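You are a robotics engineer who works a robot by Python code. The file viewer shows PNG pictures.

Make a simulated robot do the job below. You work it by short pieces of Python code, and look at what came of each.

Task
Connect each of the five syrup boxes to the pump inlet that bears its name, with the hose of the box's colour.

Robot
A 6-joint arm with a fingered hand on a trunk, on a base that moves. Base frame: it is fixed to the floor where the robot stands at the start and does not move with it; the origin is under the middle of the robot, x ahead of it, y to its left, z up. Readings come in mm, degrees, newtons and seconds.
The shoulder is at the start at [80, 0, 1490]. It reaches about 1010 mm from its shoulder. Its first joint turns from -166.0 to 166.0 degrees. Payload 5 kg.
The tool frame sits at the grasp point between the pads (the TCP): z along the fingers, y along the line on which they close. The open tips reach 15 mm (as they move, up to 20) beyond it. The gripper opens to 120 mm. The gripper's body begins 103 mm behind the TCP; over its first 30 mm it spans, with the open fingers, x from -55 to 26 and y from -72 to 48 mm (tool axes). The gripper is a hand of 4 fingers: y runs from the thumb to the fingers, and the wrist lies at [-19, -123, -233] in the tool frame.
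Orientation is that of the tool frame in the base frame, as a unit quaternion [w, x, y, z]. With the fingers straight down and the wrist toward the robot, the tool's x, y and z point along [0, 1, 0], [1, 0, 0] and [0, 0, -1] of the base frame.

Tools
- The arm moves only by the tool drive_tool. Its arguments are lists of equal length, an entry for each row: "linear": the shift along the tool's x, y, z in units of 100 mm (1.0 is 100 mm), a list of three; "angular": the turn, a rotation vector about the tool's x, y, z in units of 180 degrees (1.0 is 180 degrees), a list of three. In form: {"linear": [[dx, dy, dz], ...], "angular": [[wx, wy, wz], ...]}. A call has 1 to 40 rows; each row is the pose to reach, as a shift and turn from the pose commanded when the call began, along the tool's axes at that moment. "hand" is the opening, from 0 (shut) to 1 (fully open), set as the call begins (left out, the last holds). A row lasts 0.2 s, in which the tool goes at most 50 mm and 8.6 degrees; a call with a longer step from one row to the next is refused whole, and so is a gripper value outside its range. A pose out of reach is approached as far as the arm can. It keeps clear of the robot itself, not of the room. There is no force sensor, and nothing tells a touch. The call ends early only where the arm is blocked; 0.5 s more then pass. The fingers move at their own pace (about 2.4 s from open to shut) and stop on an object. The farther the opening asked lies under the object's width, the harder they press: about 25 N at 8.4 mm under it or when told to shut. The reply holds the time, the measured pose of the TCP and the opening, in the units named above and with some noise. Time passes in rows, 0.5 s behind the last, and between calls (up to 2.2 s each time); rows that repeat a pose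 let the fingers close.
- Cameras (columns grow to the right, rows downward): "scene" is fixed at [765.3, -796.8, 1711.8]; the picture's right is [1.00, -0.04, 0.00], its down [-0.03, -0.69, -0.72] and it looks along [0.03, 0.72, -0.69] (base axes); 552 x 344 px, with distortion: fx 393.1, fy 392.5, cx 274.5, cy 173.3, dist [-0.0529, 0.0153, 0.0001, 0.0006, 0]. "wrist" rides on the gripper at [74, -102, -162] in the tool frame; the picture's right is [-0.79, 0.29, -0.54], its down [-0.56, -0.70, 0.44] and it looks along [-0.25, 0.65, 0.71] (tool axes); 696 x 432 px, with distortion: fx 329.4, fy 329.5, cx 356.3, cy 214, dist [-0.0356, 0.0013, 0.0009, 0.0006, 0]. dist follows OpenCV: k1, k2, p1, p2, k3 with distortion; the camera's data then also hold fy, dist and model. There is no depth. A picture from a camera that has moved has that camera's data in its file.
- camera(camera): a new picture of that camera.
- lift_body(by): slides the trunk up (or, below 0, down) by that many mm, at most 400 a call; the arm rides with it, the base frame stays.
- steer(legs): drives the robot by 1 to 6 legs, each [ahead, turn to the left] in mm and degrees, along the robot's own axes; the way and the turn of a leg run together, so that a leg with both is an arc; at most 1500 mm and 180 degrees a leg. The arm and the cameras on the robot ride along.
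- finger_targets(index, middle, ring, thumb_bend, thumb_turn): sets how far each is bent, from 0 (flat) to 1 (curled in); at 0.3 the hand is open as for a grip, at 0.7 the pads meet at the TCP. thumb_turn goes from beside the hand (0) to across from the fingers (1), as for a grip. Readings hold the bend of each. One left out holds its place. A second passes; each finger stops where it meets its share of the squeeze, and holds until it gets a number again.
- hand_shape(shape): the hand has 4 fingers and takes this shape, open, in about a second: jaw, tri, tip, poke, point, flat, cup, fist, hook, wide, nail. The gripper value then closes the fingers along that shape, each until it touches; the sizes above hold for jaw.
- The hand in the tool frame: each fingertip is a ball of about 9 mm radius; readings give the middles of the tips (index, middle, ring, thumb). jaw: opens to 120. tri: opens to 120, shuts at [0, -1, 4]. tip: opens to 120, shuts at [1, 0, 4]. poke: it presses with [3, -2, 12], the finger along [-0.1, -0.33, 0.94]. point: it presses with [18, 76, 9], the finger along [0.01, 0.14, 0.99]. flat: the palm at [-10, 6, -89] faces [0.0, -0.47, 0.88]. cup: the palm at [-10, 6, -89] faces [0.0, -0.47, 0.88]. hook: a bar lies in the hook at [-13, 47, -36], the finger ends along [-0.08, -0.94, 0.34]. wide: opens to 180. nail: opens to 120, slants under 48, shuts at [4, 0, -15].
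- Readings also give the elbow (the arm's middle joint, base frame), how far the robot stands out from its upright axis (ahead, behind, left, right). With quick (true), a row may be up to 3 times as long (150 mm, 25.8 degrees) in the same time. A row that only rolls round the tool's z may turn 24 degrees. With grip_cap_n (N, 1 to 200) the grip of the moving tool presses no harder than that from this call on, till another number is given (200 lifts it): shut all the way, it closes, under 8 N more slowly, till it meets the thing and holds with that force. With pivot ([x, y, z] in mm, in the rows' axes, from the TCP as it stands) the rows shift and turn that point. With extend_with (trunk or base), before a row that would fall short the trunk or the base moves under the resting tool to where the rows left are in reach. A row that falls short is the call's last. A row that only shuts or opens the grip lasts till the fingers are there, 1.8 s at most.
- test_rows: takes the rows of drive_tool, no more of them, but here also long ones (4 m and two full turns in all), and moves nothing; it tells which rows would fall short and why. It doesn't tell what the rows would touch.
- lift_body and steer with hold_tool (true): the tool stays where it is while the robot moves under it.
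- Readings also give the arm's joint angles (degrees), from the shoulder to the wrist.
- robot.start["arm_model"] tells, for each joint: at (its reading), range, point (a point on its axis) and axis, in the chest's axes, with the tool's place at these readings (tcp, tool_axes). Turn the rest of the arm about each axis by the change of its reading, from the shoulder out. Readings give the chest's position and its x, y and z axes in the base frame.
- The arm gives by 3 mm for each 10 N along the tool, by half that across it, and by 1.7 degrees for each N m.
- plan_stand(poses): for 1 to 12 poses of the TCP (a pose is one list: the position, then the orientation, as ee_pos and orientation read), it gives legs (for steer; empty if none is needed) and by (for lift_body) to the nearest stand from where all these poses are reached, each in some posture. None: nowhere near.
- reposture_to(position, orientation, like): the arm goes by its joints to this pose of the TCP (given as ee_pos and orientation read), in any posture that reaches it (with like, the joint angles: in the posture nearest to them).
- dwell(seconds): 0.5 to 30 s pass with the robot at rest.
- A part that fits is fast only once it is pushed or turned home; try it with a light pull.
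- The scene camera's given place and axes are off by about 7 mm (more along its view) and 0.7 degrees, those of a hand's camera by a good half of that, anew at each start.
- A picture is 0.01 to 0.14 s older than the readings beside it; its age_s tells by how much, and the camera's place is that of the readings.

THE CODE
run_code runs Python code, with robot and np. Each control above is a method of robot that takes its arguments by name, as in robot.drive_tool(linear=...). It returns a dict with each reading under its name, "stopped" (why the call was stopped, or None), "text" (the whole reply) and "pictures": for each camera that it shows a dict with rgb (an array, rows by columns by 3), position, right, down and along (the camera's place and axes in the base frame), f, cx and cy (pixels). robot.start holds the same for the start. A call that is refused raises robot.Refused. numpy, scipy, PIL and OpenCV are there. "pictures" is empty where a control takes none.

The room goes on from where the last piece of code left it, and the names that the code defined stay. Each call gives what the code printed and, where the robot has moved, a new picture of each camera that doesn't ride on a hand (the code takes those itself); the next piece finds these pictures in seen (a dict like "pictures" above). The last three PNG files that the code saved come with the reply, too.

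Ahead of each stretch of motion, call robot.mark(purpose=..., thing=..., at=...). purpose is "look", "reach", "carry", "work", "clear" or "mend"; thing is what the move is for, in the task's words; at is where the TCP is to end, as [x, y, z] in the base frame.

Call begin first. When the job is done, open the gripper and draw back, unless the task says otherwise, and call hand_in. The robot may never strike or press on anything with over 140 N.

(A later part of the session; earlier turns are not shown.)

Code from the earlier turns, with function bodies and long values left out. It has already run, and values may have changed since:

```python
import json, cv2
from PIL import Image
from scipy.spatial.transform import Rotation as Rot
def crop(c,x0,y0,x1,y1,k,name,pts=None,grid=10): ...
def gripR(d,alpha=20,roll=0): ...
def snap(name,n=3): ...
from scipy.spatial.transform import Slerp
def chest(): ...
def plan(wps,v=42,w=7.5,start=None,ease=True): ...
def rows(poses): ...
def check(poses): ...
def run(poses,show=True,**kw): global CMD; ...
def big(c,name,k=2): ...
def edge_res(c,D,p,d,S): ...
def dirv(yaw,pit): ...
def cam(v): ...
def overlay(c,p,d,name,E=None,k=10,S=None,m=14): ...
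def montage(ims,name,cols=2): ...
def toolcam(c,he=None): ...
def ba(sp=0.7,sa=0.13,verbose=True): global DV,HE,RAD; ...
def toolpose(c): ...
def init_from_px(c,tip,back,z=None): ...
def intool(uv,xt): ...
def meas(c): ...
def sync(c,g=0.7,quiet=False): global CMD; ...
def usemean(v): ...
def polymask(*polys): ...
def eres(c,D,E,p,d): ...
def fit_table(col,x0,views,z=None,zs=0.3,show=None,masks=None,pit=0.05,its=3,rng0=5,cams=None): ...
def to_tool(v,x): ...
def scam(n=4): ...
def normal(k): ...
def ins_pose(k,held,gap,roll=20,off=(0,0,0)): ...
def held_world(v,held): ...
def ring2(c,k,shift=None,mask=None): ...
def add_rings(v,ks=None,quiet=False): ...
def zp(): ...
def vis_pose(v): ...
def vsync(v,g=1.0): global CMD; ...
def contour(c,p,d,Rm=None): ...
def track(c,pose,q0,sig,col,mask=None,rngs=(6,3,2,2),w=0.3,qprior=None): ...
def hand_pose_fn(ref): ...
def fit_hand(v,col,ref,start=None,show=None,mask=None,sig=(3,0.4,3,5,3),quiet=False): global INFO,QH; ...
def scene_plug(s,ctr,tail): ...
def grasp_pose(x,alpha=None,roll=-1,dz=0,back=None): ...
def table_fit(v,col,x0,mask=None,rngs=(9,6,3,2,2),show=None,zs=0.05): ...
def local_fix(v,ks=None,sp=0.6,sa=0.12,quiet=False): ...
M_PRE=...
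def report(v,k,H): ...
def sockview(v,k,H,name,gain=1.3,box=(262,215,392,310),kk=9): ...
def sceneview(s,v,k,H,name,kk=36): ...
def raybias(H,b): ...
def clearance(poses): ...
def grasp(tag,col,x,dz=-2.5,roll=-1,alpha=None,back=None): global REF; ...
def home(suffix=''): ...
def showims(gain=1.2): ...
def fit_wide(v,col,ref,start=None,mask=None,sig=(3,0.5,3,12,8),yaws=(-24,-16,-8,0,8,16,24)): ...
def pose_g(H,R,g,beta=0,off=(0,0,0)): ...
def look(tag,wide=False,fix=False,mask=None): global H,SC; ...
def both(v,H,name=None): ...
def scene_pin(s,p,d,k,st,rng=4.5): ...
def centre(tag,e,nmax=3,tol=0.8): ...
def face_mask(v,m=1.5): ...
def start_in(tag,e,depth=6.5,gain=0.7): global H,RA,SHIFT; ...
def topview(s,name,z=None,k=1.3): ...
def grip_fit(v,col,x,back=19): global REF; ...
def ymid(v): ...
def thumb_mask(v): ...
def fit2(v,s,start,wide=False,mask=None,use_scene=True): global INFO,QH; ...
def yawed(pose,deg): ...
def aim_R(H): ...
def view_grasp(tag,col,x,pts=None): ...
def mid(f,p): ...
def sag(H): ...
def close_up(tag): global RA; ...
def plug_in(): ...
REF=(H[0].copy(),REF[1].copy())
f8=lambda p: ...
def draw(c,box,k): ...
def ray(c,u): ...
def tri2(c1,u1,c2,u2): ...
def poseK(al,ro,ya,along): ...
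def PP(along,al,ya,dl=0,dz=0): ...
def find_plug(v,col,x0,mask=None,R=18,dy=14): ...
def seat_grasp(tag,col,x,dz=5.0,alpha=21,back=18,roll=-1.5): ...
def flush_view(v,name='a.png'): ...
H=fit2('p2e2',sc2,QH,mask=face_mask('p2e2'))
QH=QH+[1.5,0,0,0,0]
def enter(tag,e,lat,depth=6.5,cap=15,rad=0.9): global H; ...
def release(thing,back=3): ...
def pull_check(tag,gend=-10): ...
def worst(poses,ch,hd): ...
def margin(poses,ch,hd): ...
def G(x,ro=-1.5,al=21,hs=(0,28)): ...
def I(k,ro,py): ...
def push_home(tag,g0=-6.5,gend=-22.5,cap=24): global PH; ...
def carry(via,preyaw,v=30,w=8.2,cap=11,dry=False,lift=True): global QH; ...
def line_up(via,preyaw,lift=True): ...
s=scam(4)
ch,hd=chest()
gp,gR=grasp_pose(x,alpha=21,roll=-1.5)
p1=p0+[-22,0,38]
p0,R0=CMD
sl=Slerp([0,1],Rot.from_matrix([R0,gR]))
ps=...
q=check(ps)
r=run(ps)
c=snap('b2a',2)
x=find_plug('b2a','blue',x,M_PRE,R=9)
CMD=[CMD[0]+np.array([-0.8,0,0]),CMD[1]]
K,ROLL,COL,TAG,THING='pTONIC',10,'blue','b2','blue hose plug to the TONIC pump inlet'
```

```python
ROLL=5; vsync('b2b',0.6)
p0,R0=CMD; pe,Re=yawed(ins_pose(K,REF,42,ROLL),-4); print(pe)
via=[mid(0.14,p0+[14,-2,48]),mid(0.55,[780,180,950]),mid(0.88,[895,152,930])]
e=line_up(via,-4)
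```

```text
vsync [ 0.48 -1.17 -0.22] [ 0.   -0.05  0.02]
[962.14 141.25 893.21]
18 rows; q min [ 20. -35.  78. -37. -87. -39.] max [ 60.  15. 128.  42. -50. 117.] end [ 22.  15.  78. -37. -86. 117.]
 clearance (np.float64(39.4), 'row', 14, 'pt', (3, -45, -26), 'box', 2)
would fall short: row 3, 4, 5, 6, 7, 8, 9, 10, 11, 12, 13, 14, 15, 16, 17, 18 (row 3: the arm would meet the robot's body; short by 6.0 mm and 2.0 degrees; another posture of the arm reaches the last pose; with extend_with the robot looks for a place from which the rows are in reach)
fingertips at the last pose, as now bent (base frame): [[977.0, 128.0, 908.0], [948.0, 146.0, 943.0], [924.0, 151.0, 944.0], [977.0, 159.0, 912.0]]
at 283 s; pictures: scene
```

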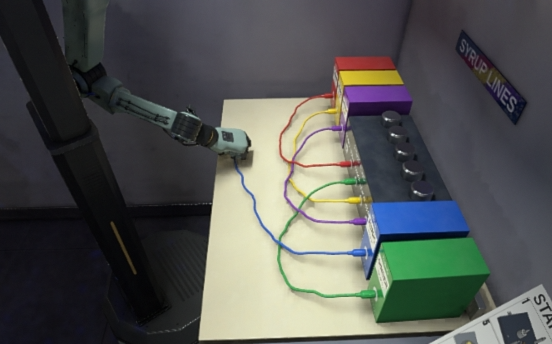

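```python
lift=[(p0+[0,0,4],R0),(p0+[3,-1,12],R0)]
via=[mid(0.04,p0+[48,-9,42]),mid(0.42,[805,175,948]),mid(0.86,[900,152,930])]
e=line_up(via,-4,lift)
```

```text
19 rows; q min [ 20. -30.  78. -37. -87. -39.] max [ 60.  15. 124.  42. -57. 117.] end [ 22.  15.  78. -37. -86. 117.]
 clearance (np.float64(39.4), 'row', 15, 'pt', (3, -45, -26), 'box', 2)
would fall short: row 3, 4, 5, 6, 7, 8, 9, 10, 11, 12, 13, 14, 15, 16, 17, 18, 19 (row 3: the arm would meet the robot's body; short by 7.0 mm and 1.0 degrees; another posture of the arm reaches the last pose; with extend_with the robot looks for a place from which the rows are in reach)
fingertips at the last pose, as now bent (base frame): [[977.0, 128.0, 908.0], [948.0, 146.0, 943.0], [924.0, 151.0, 944.0], [977.0, 159.0, 912.0]]
at 283 s; pictures: scene
```

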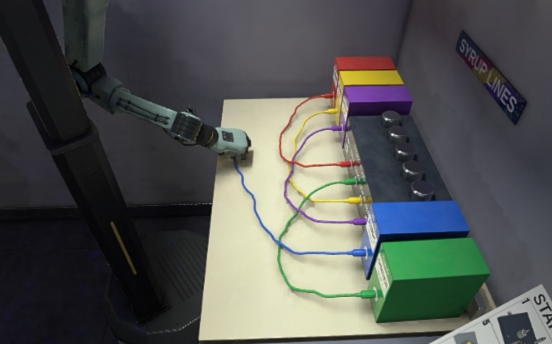

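```python
for l2,v1,f1,v2,f2 in (([3,-3,12],[48,-30,42],0.02,[810,150,945],0.35),([3,-4,12],[48,-45,42],0.04,[810,135,945],0.38),([2,-5,12],[45,-60,42],0.07,[800,120,945],0.4)):
    lift=[(p0+[0,0,4],R0),(p0+l2,R0)]; via=[mid(f1,p0+v1),mid(f2,v2),mid(0.85,[902,140,930])]
    ps=carry(via,-4,dry=True,lift=lift); q=check(ps); print(q[:9,:2].round().tolist()); t=robot.test_rows(**rows(ps))['text']; print(t[:160])
    if 'every row is in reach' in t: break
```

```text
19 rows; q min [ 21. -30.  78. -37. -87. -39.] max [ 61.  15. 122.  42. -60. 117.] end [ 22.  15.  78. -37. -86. 117.]
 clearance (np.float64(39.4), 'row', 15, 'pt', (3, -45, -26), 'box', 2)
19 rows; q min [ 21. -30.  78. -37. -87. -39.] max [ 61.  15. 122.  42. -60. 117.] end [ 22.  15.  78. -37. -86. 117.]
[[60.0, -30.0], [60.0, -30.0], [61.0, -28.0], [61.0, -26.0], [59.0, -24.0], [56.0, -23.0], [52.0, -22.0], [48.0, -21.0], [43.0, -19.0]]
would fall short: row 7, 8, 9, 10, 11, 12, 13, 14, 15, 16, 17, 18, 19 (row 7: the arm would meet the robot's body; short by 29.0 mm and 8.0 degrees; another pos
19 rows; q min [ 21. -30.  78. -37. -87. -39.] max [ 64.  15. 122.  42. -61. 117.] end [ 22.  15.  78. -37. -86. 117.]
 clearance (np.float64(39.4), 'row', 15, 'pt', (3, -45, -26), 'box', 2)
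19 rows; q min [ 21. -30.  78. -37. -87. -39.] max [ 64.  15. 122.  42. -61. 117.] end [ 22.  15.  78. -37. -86. 117.]
[[60.0, -30.0], [60.0, -30.0], [62.0, -28.0], [64.0, -26.0], [63.0, -24.0], [60.0, -23.0], [56.0, -22.0], [52.0, -21.0], [47.0, -20.0]]
would fall short: row 8, 9, 10, 11, 12, 13, 14, 15, 16, 17, 18, 19 (row 8: the arm would meet the robot's body; short by 15.0 mm and 5.0 degrees; another postur
19 rows; q min [ 21. -30.  78. -37. -87. -39.] max [ 67.  15. 123.  42. -61. 117.] end [ 22.  15.  78. -37. -86. 117.]
 clearance (np.float64(37.8), 'row', 0, 'pt', (3, -45, -26), 'box', 6)
19 rows; q min [ 21. -30.  78. -37. -87. -39.] max [ 67.  15. 123.  42. -61. 117.] end [ 22.  15.  78. -37. -86. 117.]
[[60.0, -30.0], [61.0, -30.0], [63.0, -29.0], [67.0, -27.0], [67.0, -24.0], [65.0, -24.0], [61.0, -24.0], [56.0, -23.0], [51.0, -21.0]]
would fall short: row 9, 10, 11, 12, 13, 14, 15, 16, 17, 18, 19 (row 9: the arm would meet the robot's body; short by 20.0 mm and 7.0 degrees; another posture o
at 283 s; pictures: scene
```

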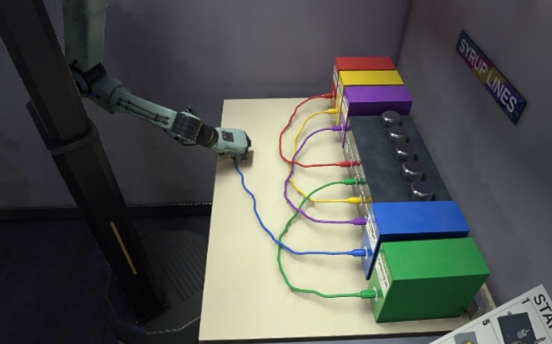

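```python
good=False
for v1,f1,v2,f2,v3,f3 in (([48,-30,42],0.02,[795,145,935],0.16,[865,140,940],0.52),([48,-33,42],0.02,[810,142,935],0.13,[875,140,940],0.5),([48,-38,42],0.01,[825,135,935],0.1,[885,138,940],0.5)):
    lift=[(p0+[0,0,4],R0),(p0+[3,-3,12],R0)]; via=[mid(f1,p0+v1),mid(f2,v2),mid(f3,v3)]
    ps=carry(via,-4,dry=True,lift=lift); q=check(ps); print(q[:,:2].round().tolist()); t=robot.test_rows(**rows(ps))['text']; print(t[:160])
    if 'every row is in reach' in t: good=True; break
print([tuple(p.round()) for p,R in ps[-8:]])
```

```text
20 rows; q min [ 21. -30.  78. -37. -87. -39.] max [ 61.  15. 118.  42. -60. 117.] end [ 22.  15.  78. -37. -86. 117.]
 clearance (np.float64(39.4), 'row', 16, 'pt', (3, -45, -26), 'box', 2)
20 rows; q min [ 21. -30.  78. -37. -87. -39.] max [ 61.  15. 118.  42. -60. 117.] end [ 22.  15.  78. -37. -86. 117.]
[[60.0, -30.0], [60.0, -30.0], [61.0, -28.0], [61.0, -26.0], [60.0, -23.0], [59.0, -21.0], [58.0, -19.0], [55.0, -17.0], [50.0, -17.0], [46.0, -16.0], [42.0, -15.0], [37.0, -13.0], [33.0, -11.0], [30.0, -8.0], [27.0, -5.0], [24.0, -1.0], [23.0, 3.0], [22.0, 8.0], [21.0, 13.0], [22.0, 15.0]]
every row is in reach
fingertips at the last pose, as now bent (base frame): [[977.0, 128.0, 908.0], [948.0, 146.0, 943.0], [924.0, 151.0, 944.0], [977.0, 159.0
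[(np.float64(872.0), np.float64(140.0), np.float64(939.0)), (np.float64(886.0), np.float64(140.0), np.float64(933.0)), (np.float64(899.0), np.float64(140.0), np.float64(924.0)), (np.float64(913.0), np.float64(141.0), np.float64(913.0)), (np.float64(928.0), np.float64(141.0), np.float64(903.0)), (np.float64(946.0), np.float64(141.0), np.float64(895.0)), (np.float64(968.0), np.float64(141.0), np.float64(893.0)), (np.float64(979.0), np.float64(141.0), np.float64(893.0))]
at 283 s; pictures: scene
```

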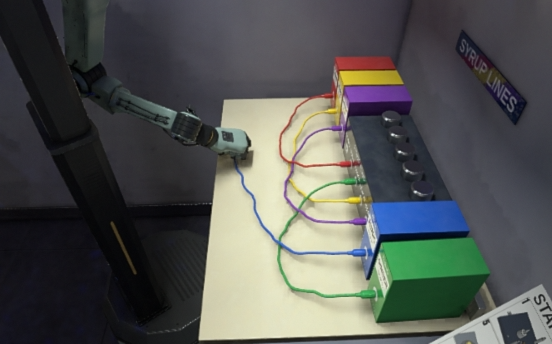

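```python
via=[mid(0.02,p0+[48,-33,42]),mid(0.14,[808,142,935]),mid(0.5,[875,140,940])]
e=line_up(via,-4,lift)
```

```text
20 rows; q min [ 21. -30.  78. -37. -87. -39.] max [ 62.  15. 116.  42. -61. 117.] end [ 22.  15.  78. -37. -86. 117.]
 clearance (np.float64(39.4), 'row', 16, 'pt', (3, -45, -26), 'box', 2)
20 rows; q min [ 21. -30.  78. -37. -87. -39.] max [ 62.  15. 116.  42. -61. 117.] end [ 22.  15.  78. -37. -86. 117.]
 clearance (np.float64(39.4), 'row', 16, 'pt', (3, -45, -26), 'box', 2)
t 287.3 stopped None ee [979.9 139.9 892.7] err [ 0.76 -1.08 -0.51] [-0.2  -0.17  0.38] w 9.5 tips [5.0, 12.5, -13.2] [3.1, -17.7, -16.0] q [21.8, 14.9, 0.0, 78.0, -37.3, -85.6, 116.8] chest z 1515.3
 b2c n 80 rms 0.42 scene row 147.50 vs 148.46 contrast 77 -> q [ 0.15  0.06  2.83 -0.53 -5.77]
 b2c tip rel socket (in,left,up) [-23.93  -1.06   1.48] yaw,pitch [-3.8   6.03]
vsync [1.11 0.91 1.24] [-0.15 -0.24  0.14]
 sag 8.1
 plug yaw -3.8 pitch 6.0 hand turns 3.1 0
t 289.7 stopped None ee [999.5 139.  891.7] err [-0.2  -1.99 -1.27] [0.09 0.08 0.02] w 9.5 tips [5.0, 12.5, -13.2] [3.1, -17.7, -16.0] q [22.8, 16.8, 0.0, 75.2, -36.7, -82.4, 114.2] chest z 1515.3
 b2d n 78 rms 0.37 scene row 147.88 vs 147.98 contrast 85 -> q [ 0.68  0.03  3.27 -4.   -6.12]
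 b2d tip rel socket (in,left,up) [-4.58  0.38 -1.42] yaw,pitch [2.55 6.54]
sag 8.5 [0.28 0.56 0.92 1.47 2.19]
 scene px tip,socket [344.57 147.75] [346.07 147.46]
at 290 s; pictures: scene, a.png
```

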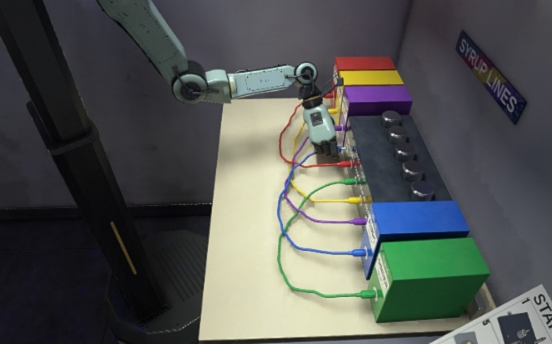

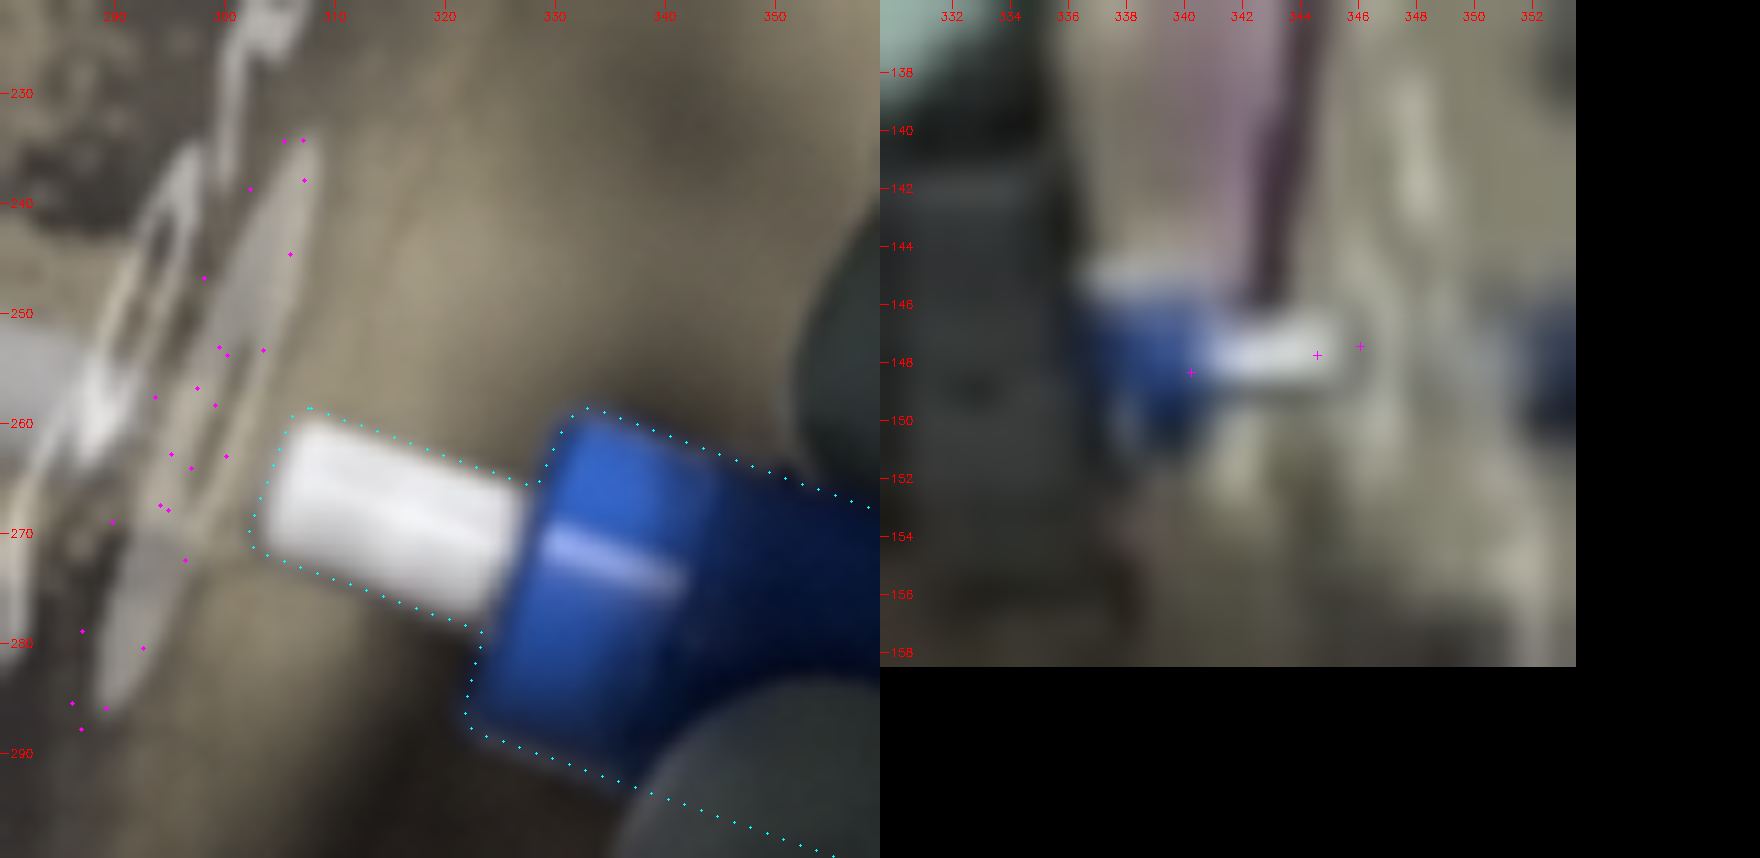

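```python
e=e+[0.7,0,0]
e,ok=enter('b2e',e,(-0.6,1.7))
if ok: push_home('b2')
```

```text
t 292.8 stopped None ee [1007.4  141.2  896.3] err [-2.44 -0.38 -1.77] [0.09 0.32 0.03] w 8.8 tips [6.6, 12.8, -14.4] [1.9, -18.4, -16.6] q [22.9, 18.1, 0.0, 73.8, -36.7, -82.5, 114.2] chest z 1517.0
 trunk [-0.0006, -0.0001, 1.0]
 b2e n 65 rms 0.50 scene row 0.00 vs 0.00 contrast 0 -> q [-2.17 -0.09  3.29 -4.01  0.27]
 b2e n 65 rms 0.49 scene row 0.00 vs 0.00 contrast 0 -> q [-2.22 -0.1   3.29 -4.21 -0.09]
 b2e n 65 rms 0.40 scene row 0.00 vs 0.00 contrast 0 -> q [-2.28 -0.11  3.28 -4.03  0.17]
 b2e n 65 rms 0.48 scene row 0.00 vs 0.00 contrast 0 -> q [-2.27 -0.15  3.17 -4.29 -0.1 ]
 b2e tip rel socket (in,left,up) [0.23 3.3  0.01] yaw,pitch [3.42 0.43]
 slip 2.95 sd 0.47
at 293 s; pictures: scene, b.png
```

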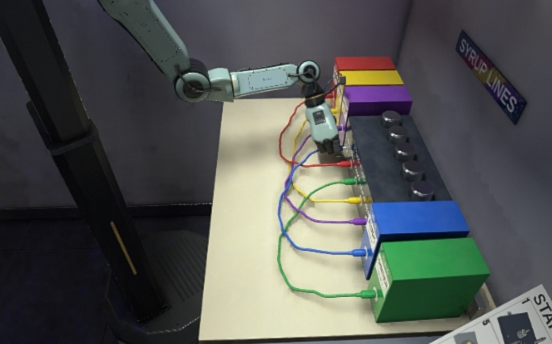

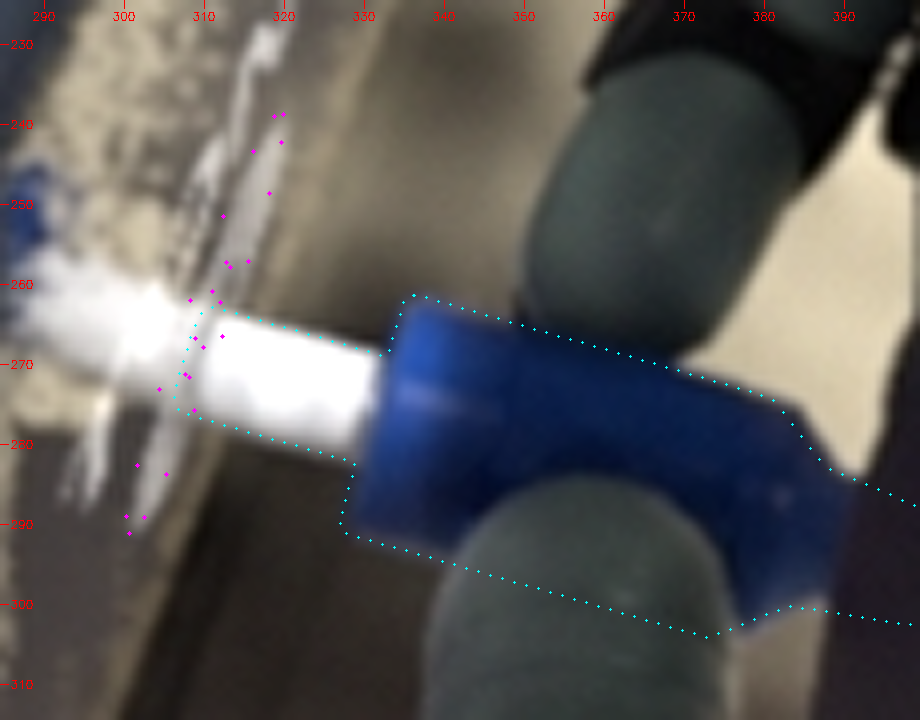

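```python
n=normal(K); a=np.cross([0,0,1],n); p0,R0=CMD
robot.mark(purpose='mend',thing=THING,at=(p0+8*n-2*a).round().tolist())
run([(p0-4*n-0.3*a,R0),(p0-6.5*n-2.2*a+[0,0,-0.3],R0),(p0-5.8*n-2.2*a+[0,0,-0.3],R0)],grip_cap_n=11)
QH=QH+[1.5,0,0,0,0]; e=look('b2d2'); print(sag(H),INFO['sd'])
montage([sockview('b2d2',K,H,None,gain=1.0,box=(280,222,360,300),kk=11),both('b2d2',H)[1]],'a.png')
```

```text
t 293.7 stopped None ee [1002.4  139.7  896. ] err [-1.6   0.23 -1.77] [0.09 0.08 0.02] w 8.8 tips [4.9, 12.8, -14.4] [3.1, -17.5, -15.9] q [23.0, 17.2, 0.0, 75.3, -36.6, -82.7, 113.8] chest z 1516.0
 b2d2 n 77 rms 0.54 scene row 147.45 vs 148.13 contrast 87 -> q [-1.76 -0.37  3.56  1.2  -2.82]
 b2d2 tip rel socket (in,left,up) [-4.29 -1.3   0.92] yaw,pitch [-2.28  2.82]
8.69027022138421 [0.36 0.56 0.96 1.63 2.55]
 scene px tip,socket [344.84 147.53] [346.07 147.46]
at 295 s; pictures: scene, a.png
```

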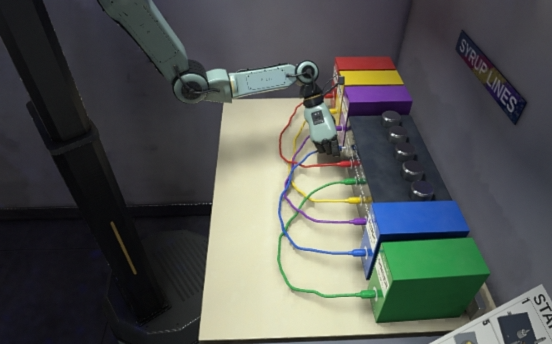

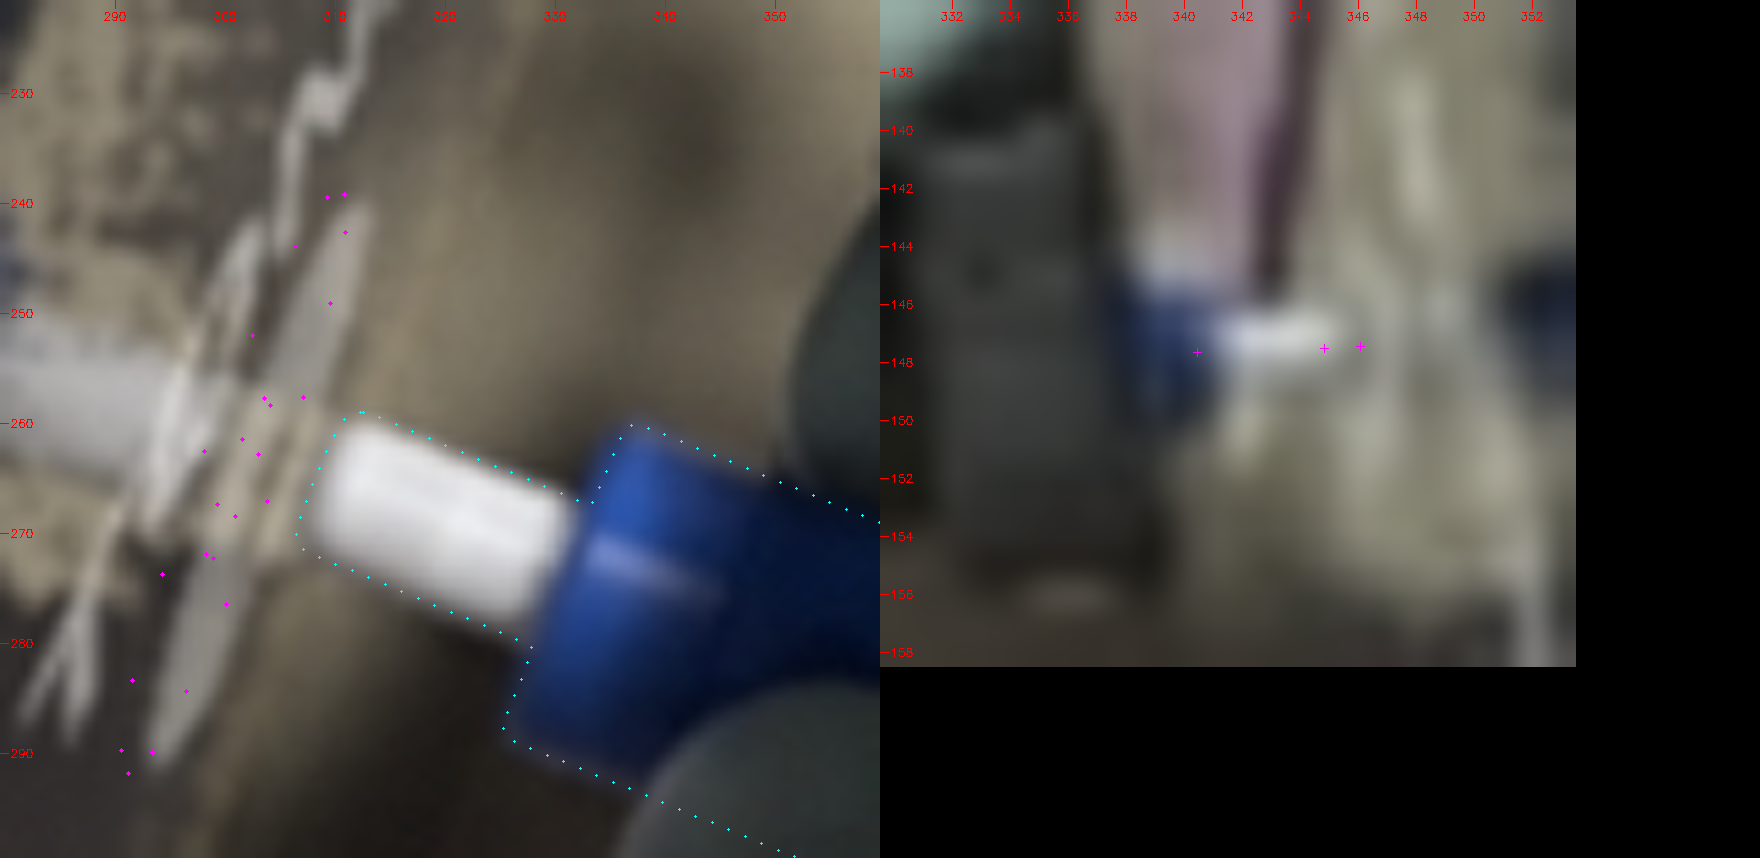

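```python
e=e+[1.2,0,0]
e,ok=enter('b2e2',e,(0.9,-0.7))
if ok: push_home('b2')
```

```text
t 296.9 stopped None ee [1011.   138.6  897. ] err [-2.52 -0.55 -1.48] [0.09 0.08 0.02] w 9.0 tips [4.9, 12.8, -14.4] [1.5, -18.5, -16.4] q [23.3, 18.6, 0.0, 73.3, -36.6, -82.1, 113.9] chest z 1516.0
 trunk [0.0003, 0.0, 1.0]
 b2e2 n 56 rms 0.59 scene row 0.00 vs 0.00 contrast 0 -> q [-3.21 -0.29  3.68 -0.68 -0.12]
 b2e2 n 56 rms 0.61 scene row 0.00 vs 0.00 contrast 0 -> q [-3.25 -0.3   3.67 -0.55  0.05]
 b2e2 n 56 rms 0.63 scene row 0.00 vs 0.00 contrast 0 -> q [-3.3  -0.31  3.67 -0.48  0.23]
 b2e2 n 56 rms 0.60 scene row 0.00 vs 0.00 contrast 0 -> q [-3.22 -0.26  3.74 -0.66 -0.11]
 b2e2 tip rel socket (in,left,up) [ 3.47 -1.93  0.26] yaw,pitch [-0.17  0.3 ]
 slip 1.46 sd 0.45
 hand yaw -1.8 -> -3.0
 pinch off [-0.03 -1.84  0.11] cmd off [-23.36   0.64   1.48]
t 298.2 stopped None ee [1023.6  140.5  897.3] err [-5.88 -0.69 -1.6 ] [ 0.14  0.47 -0.23] w 7.4 tips [5.7, 13.0, -12.5] [0.7, -17.1, -16.6] q [23.3, 21.4, 0.0, 69.1, -36.6, -82.2, 115.5] chest z 1517.4
 trunk [-0.0016, -0.0001, 1.0]
at 298 s; pictures: scene, b.png, a.png
```

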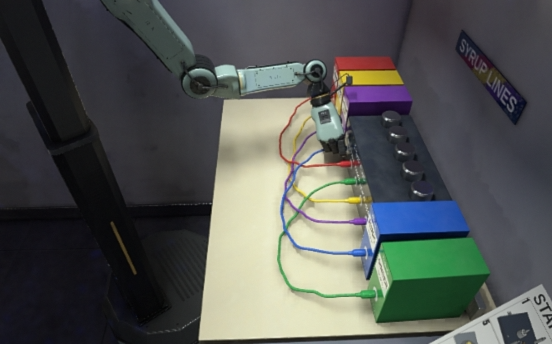

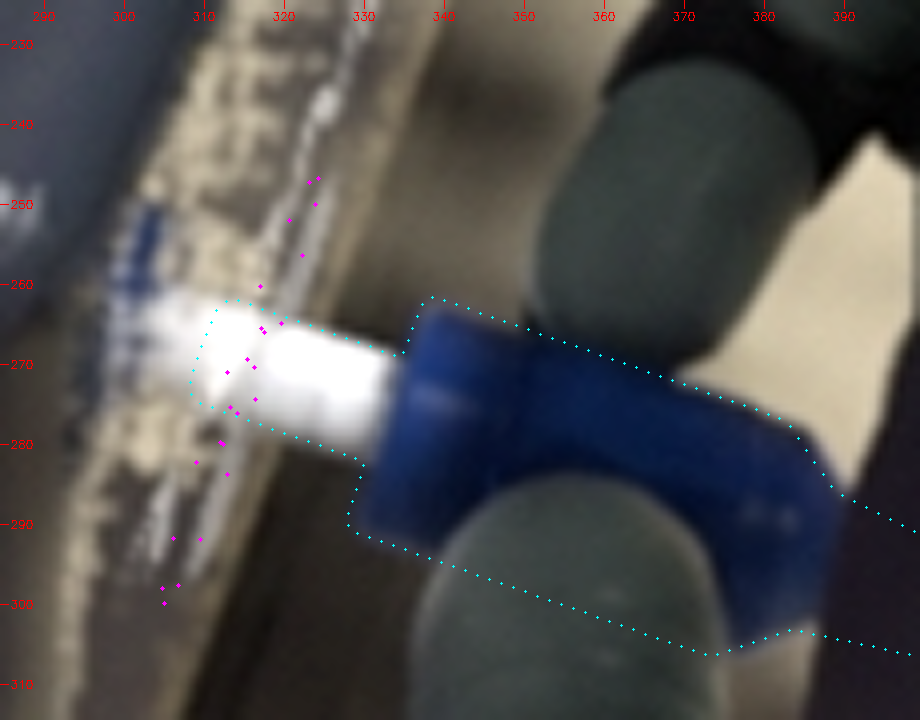

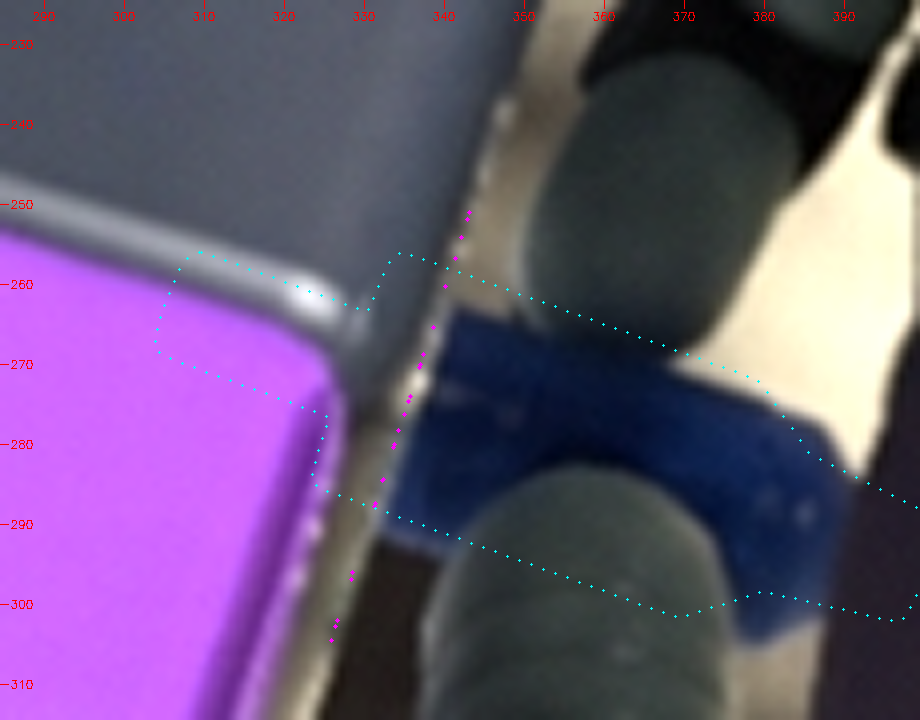

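```python
pull_check('b2',-10.5)
```

```text
t 299.3 stopped None ee [1018.5  139.1  898.5] err [ 1.04 -1.08 -0.2 ] [0.18 0.1  0.11] w 7.0 tips [4.9, 12.9, -13.6] [4.2, -18.2, -15.7] q [23.2, 20.2, 0.0, 71.2, -36.6, -82.5, 115.2] chest z 1517.1
 trunk [0.0006, -0.0002, 1.0]
at 299 s; pictures: scene, a.png
```

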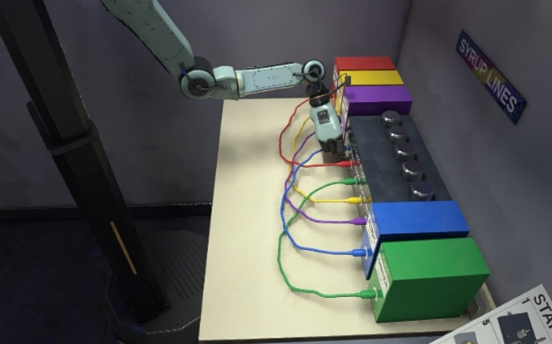

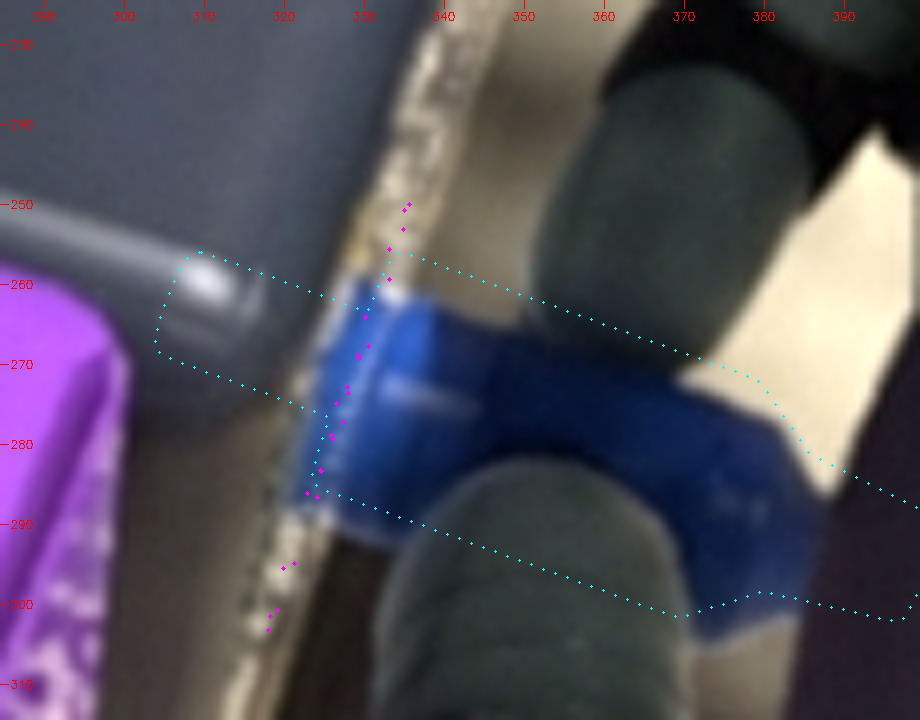

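```python
p0,R0=CMD; n=normal(K); p1=p0+1.5*n
Rf=gripR(dirv(30,0),15,0); pf=np.array([830,130,1030.])
ps=[(p1,R0),(p1,R0),(p1+[-1,0,1],R0),(p1+[-6,0,12],R0),(p1+[-20,0,36],R0)]
ps+=plan([(np.array([950,138,975.]),Slerp([0,1],Rot.from_matrix([R0,Rf]))(.25).as_matrix()),(pf,Rf)],v=42,w=7,start=ps[-1])
check(ps); clearance(ps[4:]); t=robot.test_rows(**rows(ps))['text']; print(t[:200]); assert 'every row is in reach' in t
robot.mark(purpose='clear',thing='blue hose plug',at=pf.tolist())
r=run(ps[:6],hand=0.27,grip_cap_n=25); r=run(ps[6:],hand=0.6)
c=snap('fin',4); big(c,'c.png')
s=scam(8); crop(s,300,80,400,200,8,'a.png'); crop(s,320,170,410,310,7,'b.png')
```

```text
12 rows; q min [ 23.  -9.  71. -37. -94.  65.] max [ 25.  20. 129. -29. -83. 115.] end [ 25.  -9. 129. -29. -93.  65.]
 clearance (np.float64(21.0), 'row', 0, 'pt', (3, -45, -26), 'box', 2)
every row is in reach
fingertips at the last pose, as now bent (base frame): [[837.0, 120.0, 1044.0], [804.0, 118.0, 1093.0], [782.0, 107.0, 1096.0], [821.0, 145.0, 1045.0]]
t 301.0 stopped None ee [983.4 139.8 949.2] err [ 0.81  0.29 -0.48] [0.32 0.14 0.02] w 32.5 tips [2.8, 25.0, -15.2] [4.0, -27.2, -15.4] q [22.6, 14.4, 0.0, 88.4, -36.1, -90.8, 106.3] chest z 1515.0
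t 302.5 stopped None ee [ 827.8  130.5 1028.6] err [-2.2  0.5 -1.4] [ 0.44  0.25 -0.01] w 72.3 tips [0.4, 44.6, 5.6] [-0.4, -45.6, 3.1] q [25.5, -8.5, 0.0, 129.6, -28.8, -92.8, 65.0] chest z 1515.0
at 303 s; pictures: scene, c.png, a.png, b.png
```

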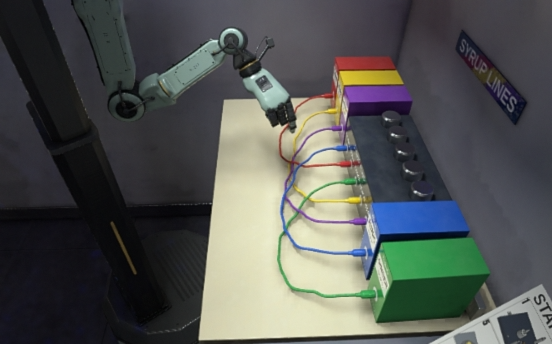

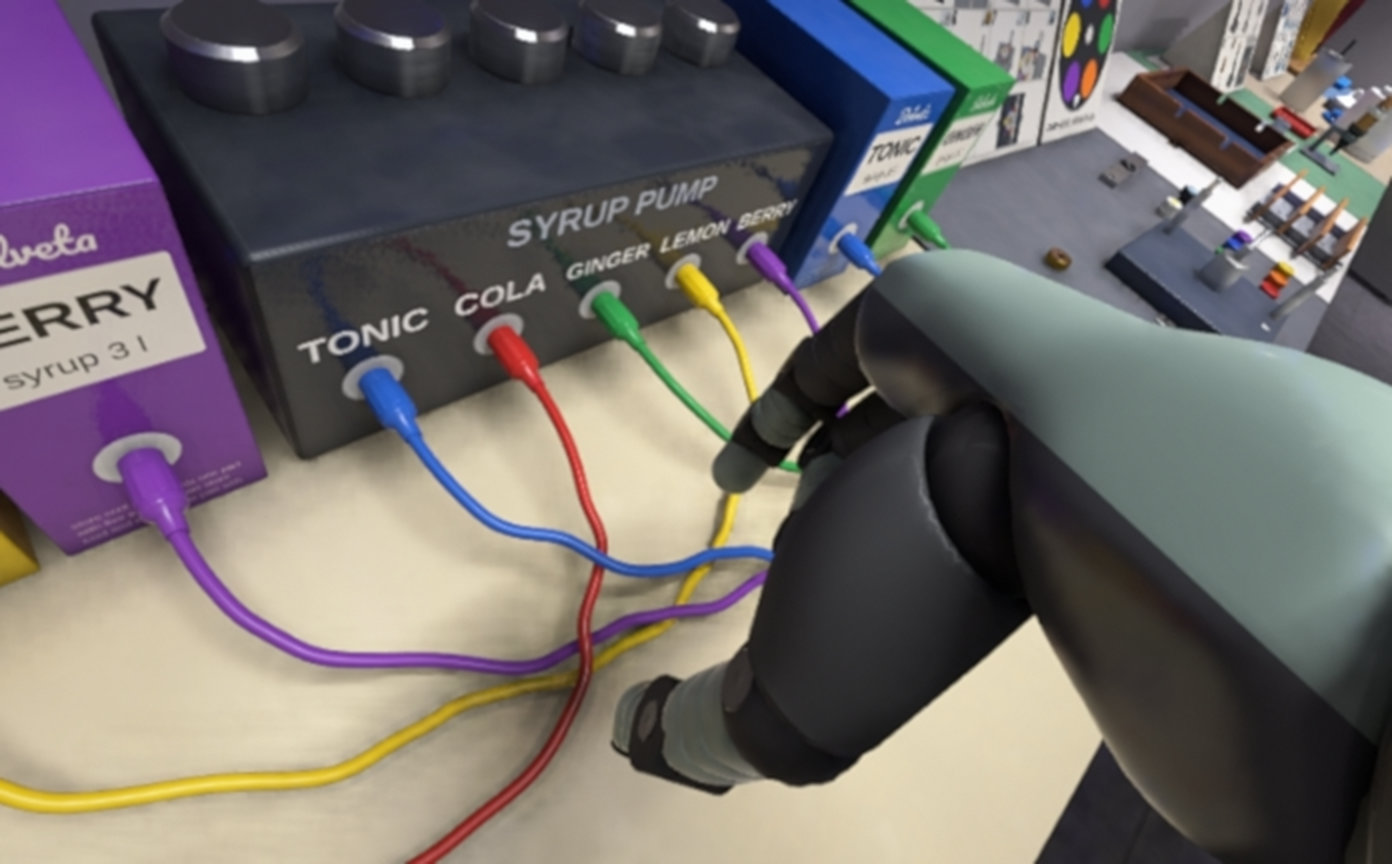

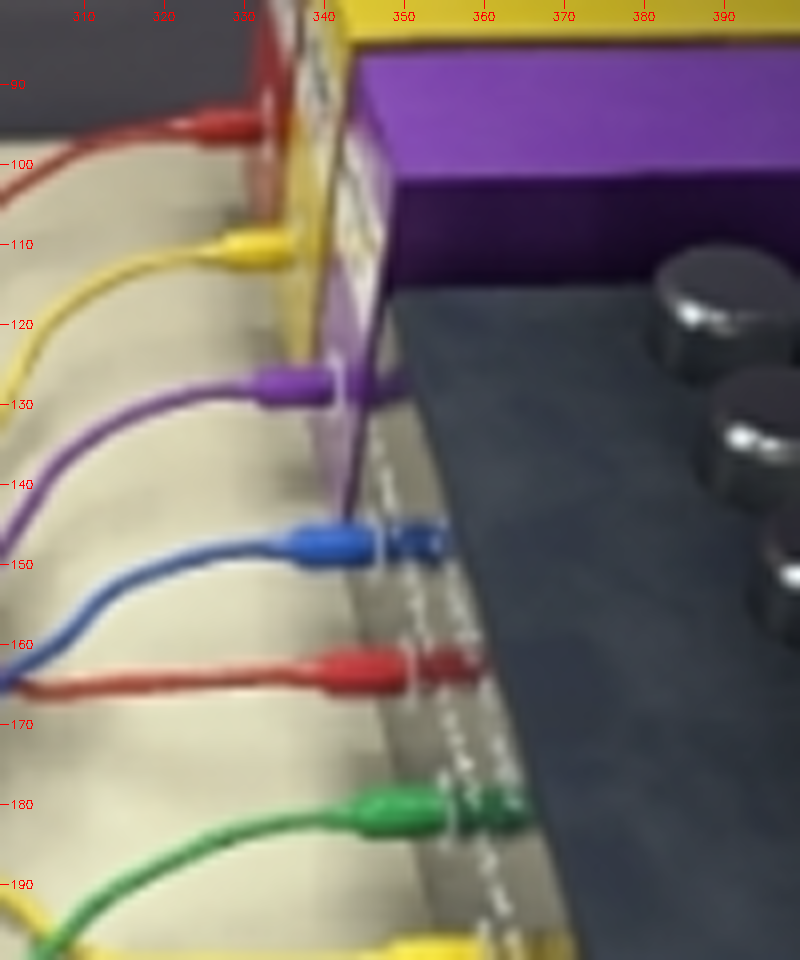

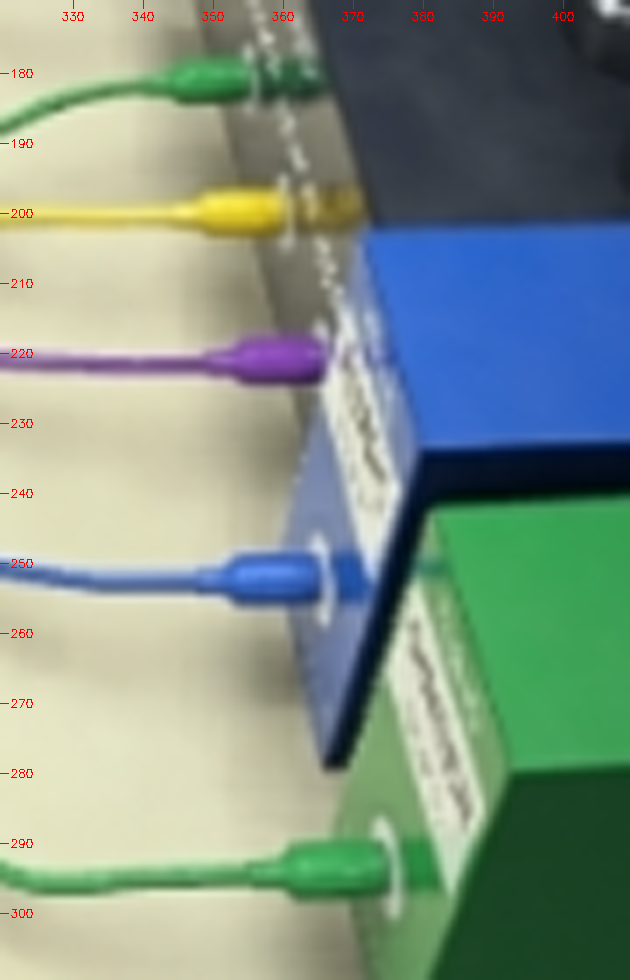

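```python
s0=robot.start['pictures']['scene']['rgb']; A=s0.astype(float); B=s['rgb'].astype(float)
D=np.clip(np.abs(A-B*A.mean()/B.mean()).max(2)*3,0,255).astype(np.uint8)
im=np.hstack([s0,s['rgb'].astype(np.uint8),np.dstack([D]*3)]); Image.fromarray(im).save('a.png')
for nm,(x0,y0,x1,y1) in {'far boxes':(340,52,415,110),'pump top':(365,112,440,200),'blue+green':(385,205,495,320)}.items():
    g=lambda I:cv2.cvtColor(I[y0:y1,x0:x1].astype(np.uint8),cv2.COLOR_RGB2GRAY).astype(np.float32)
    print(nm,np.round(cv2.phaseCorrelate(g(A),g(B))[0],2),'px')
```

```text
far boxes [0.55 0.  ] px
pump top [0.83 0.03] px
blue+green [-0.07 -0.02] px
at 303 s; pictures: a.png
```

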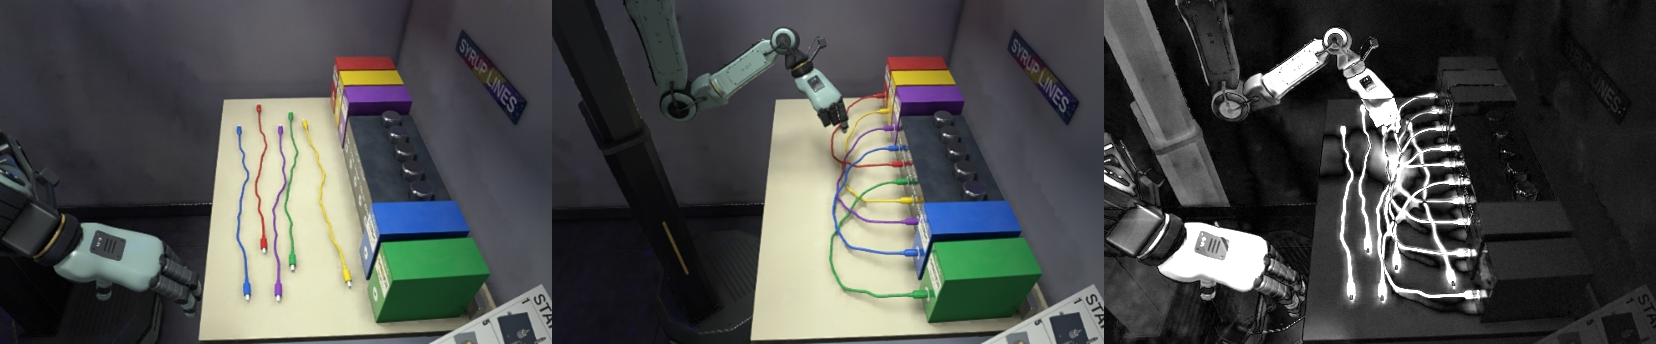

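Request:
hand_in()

```text
Handed in.
```

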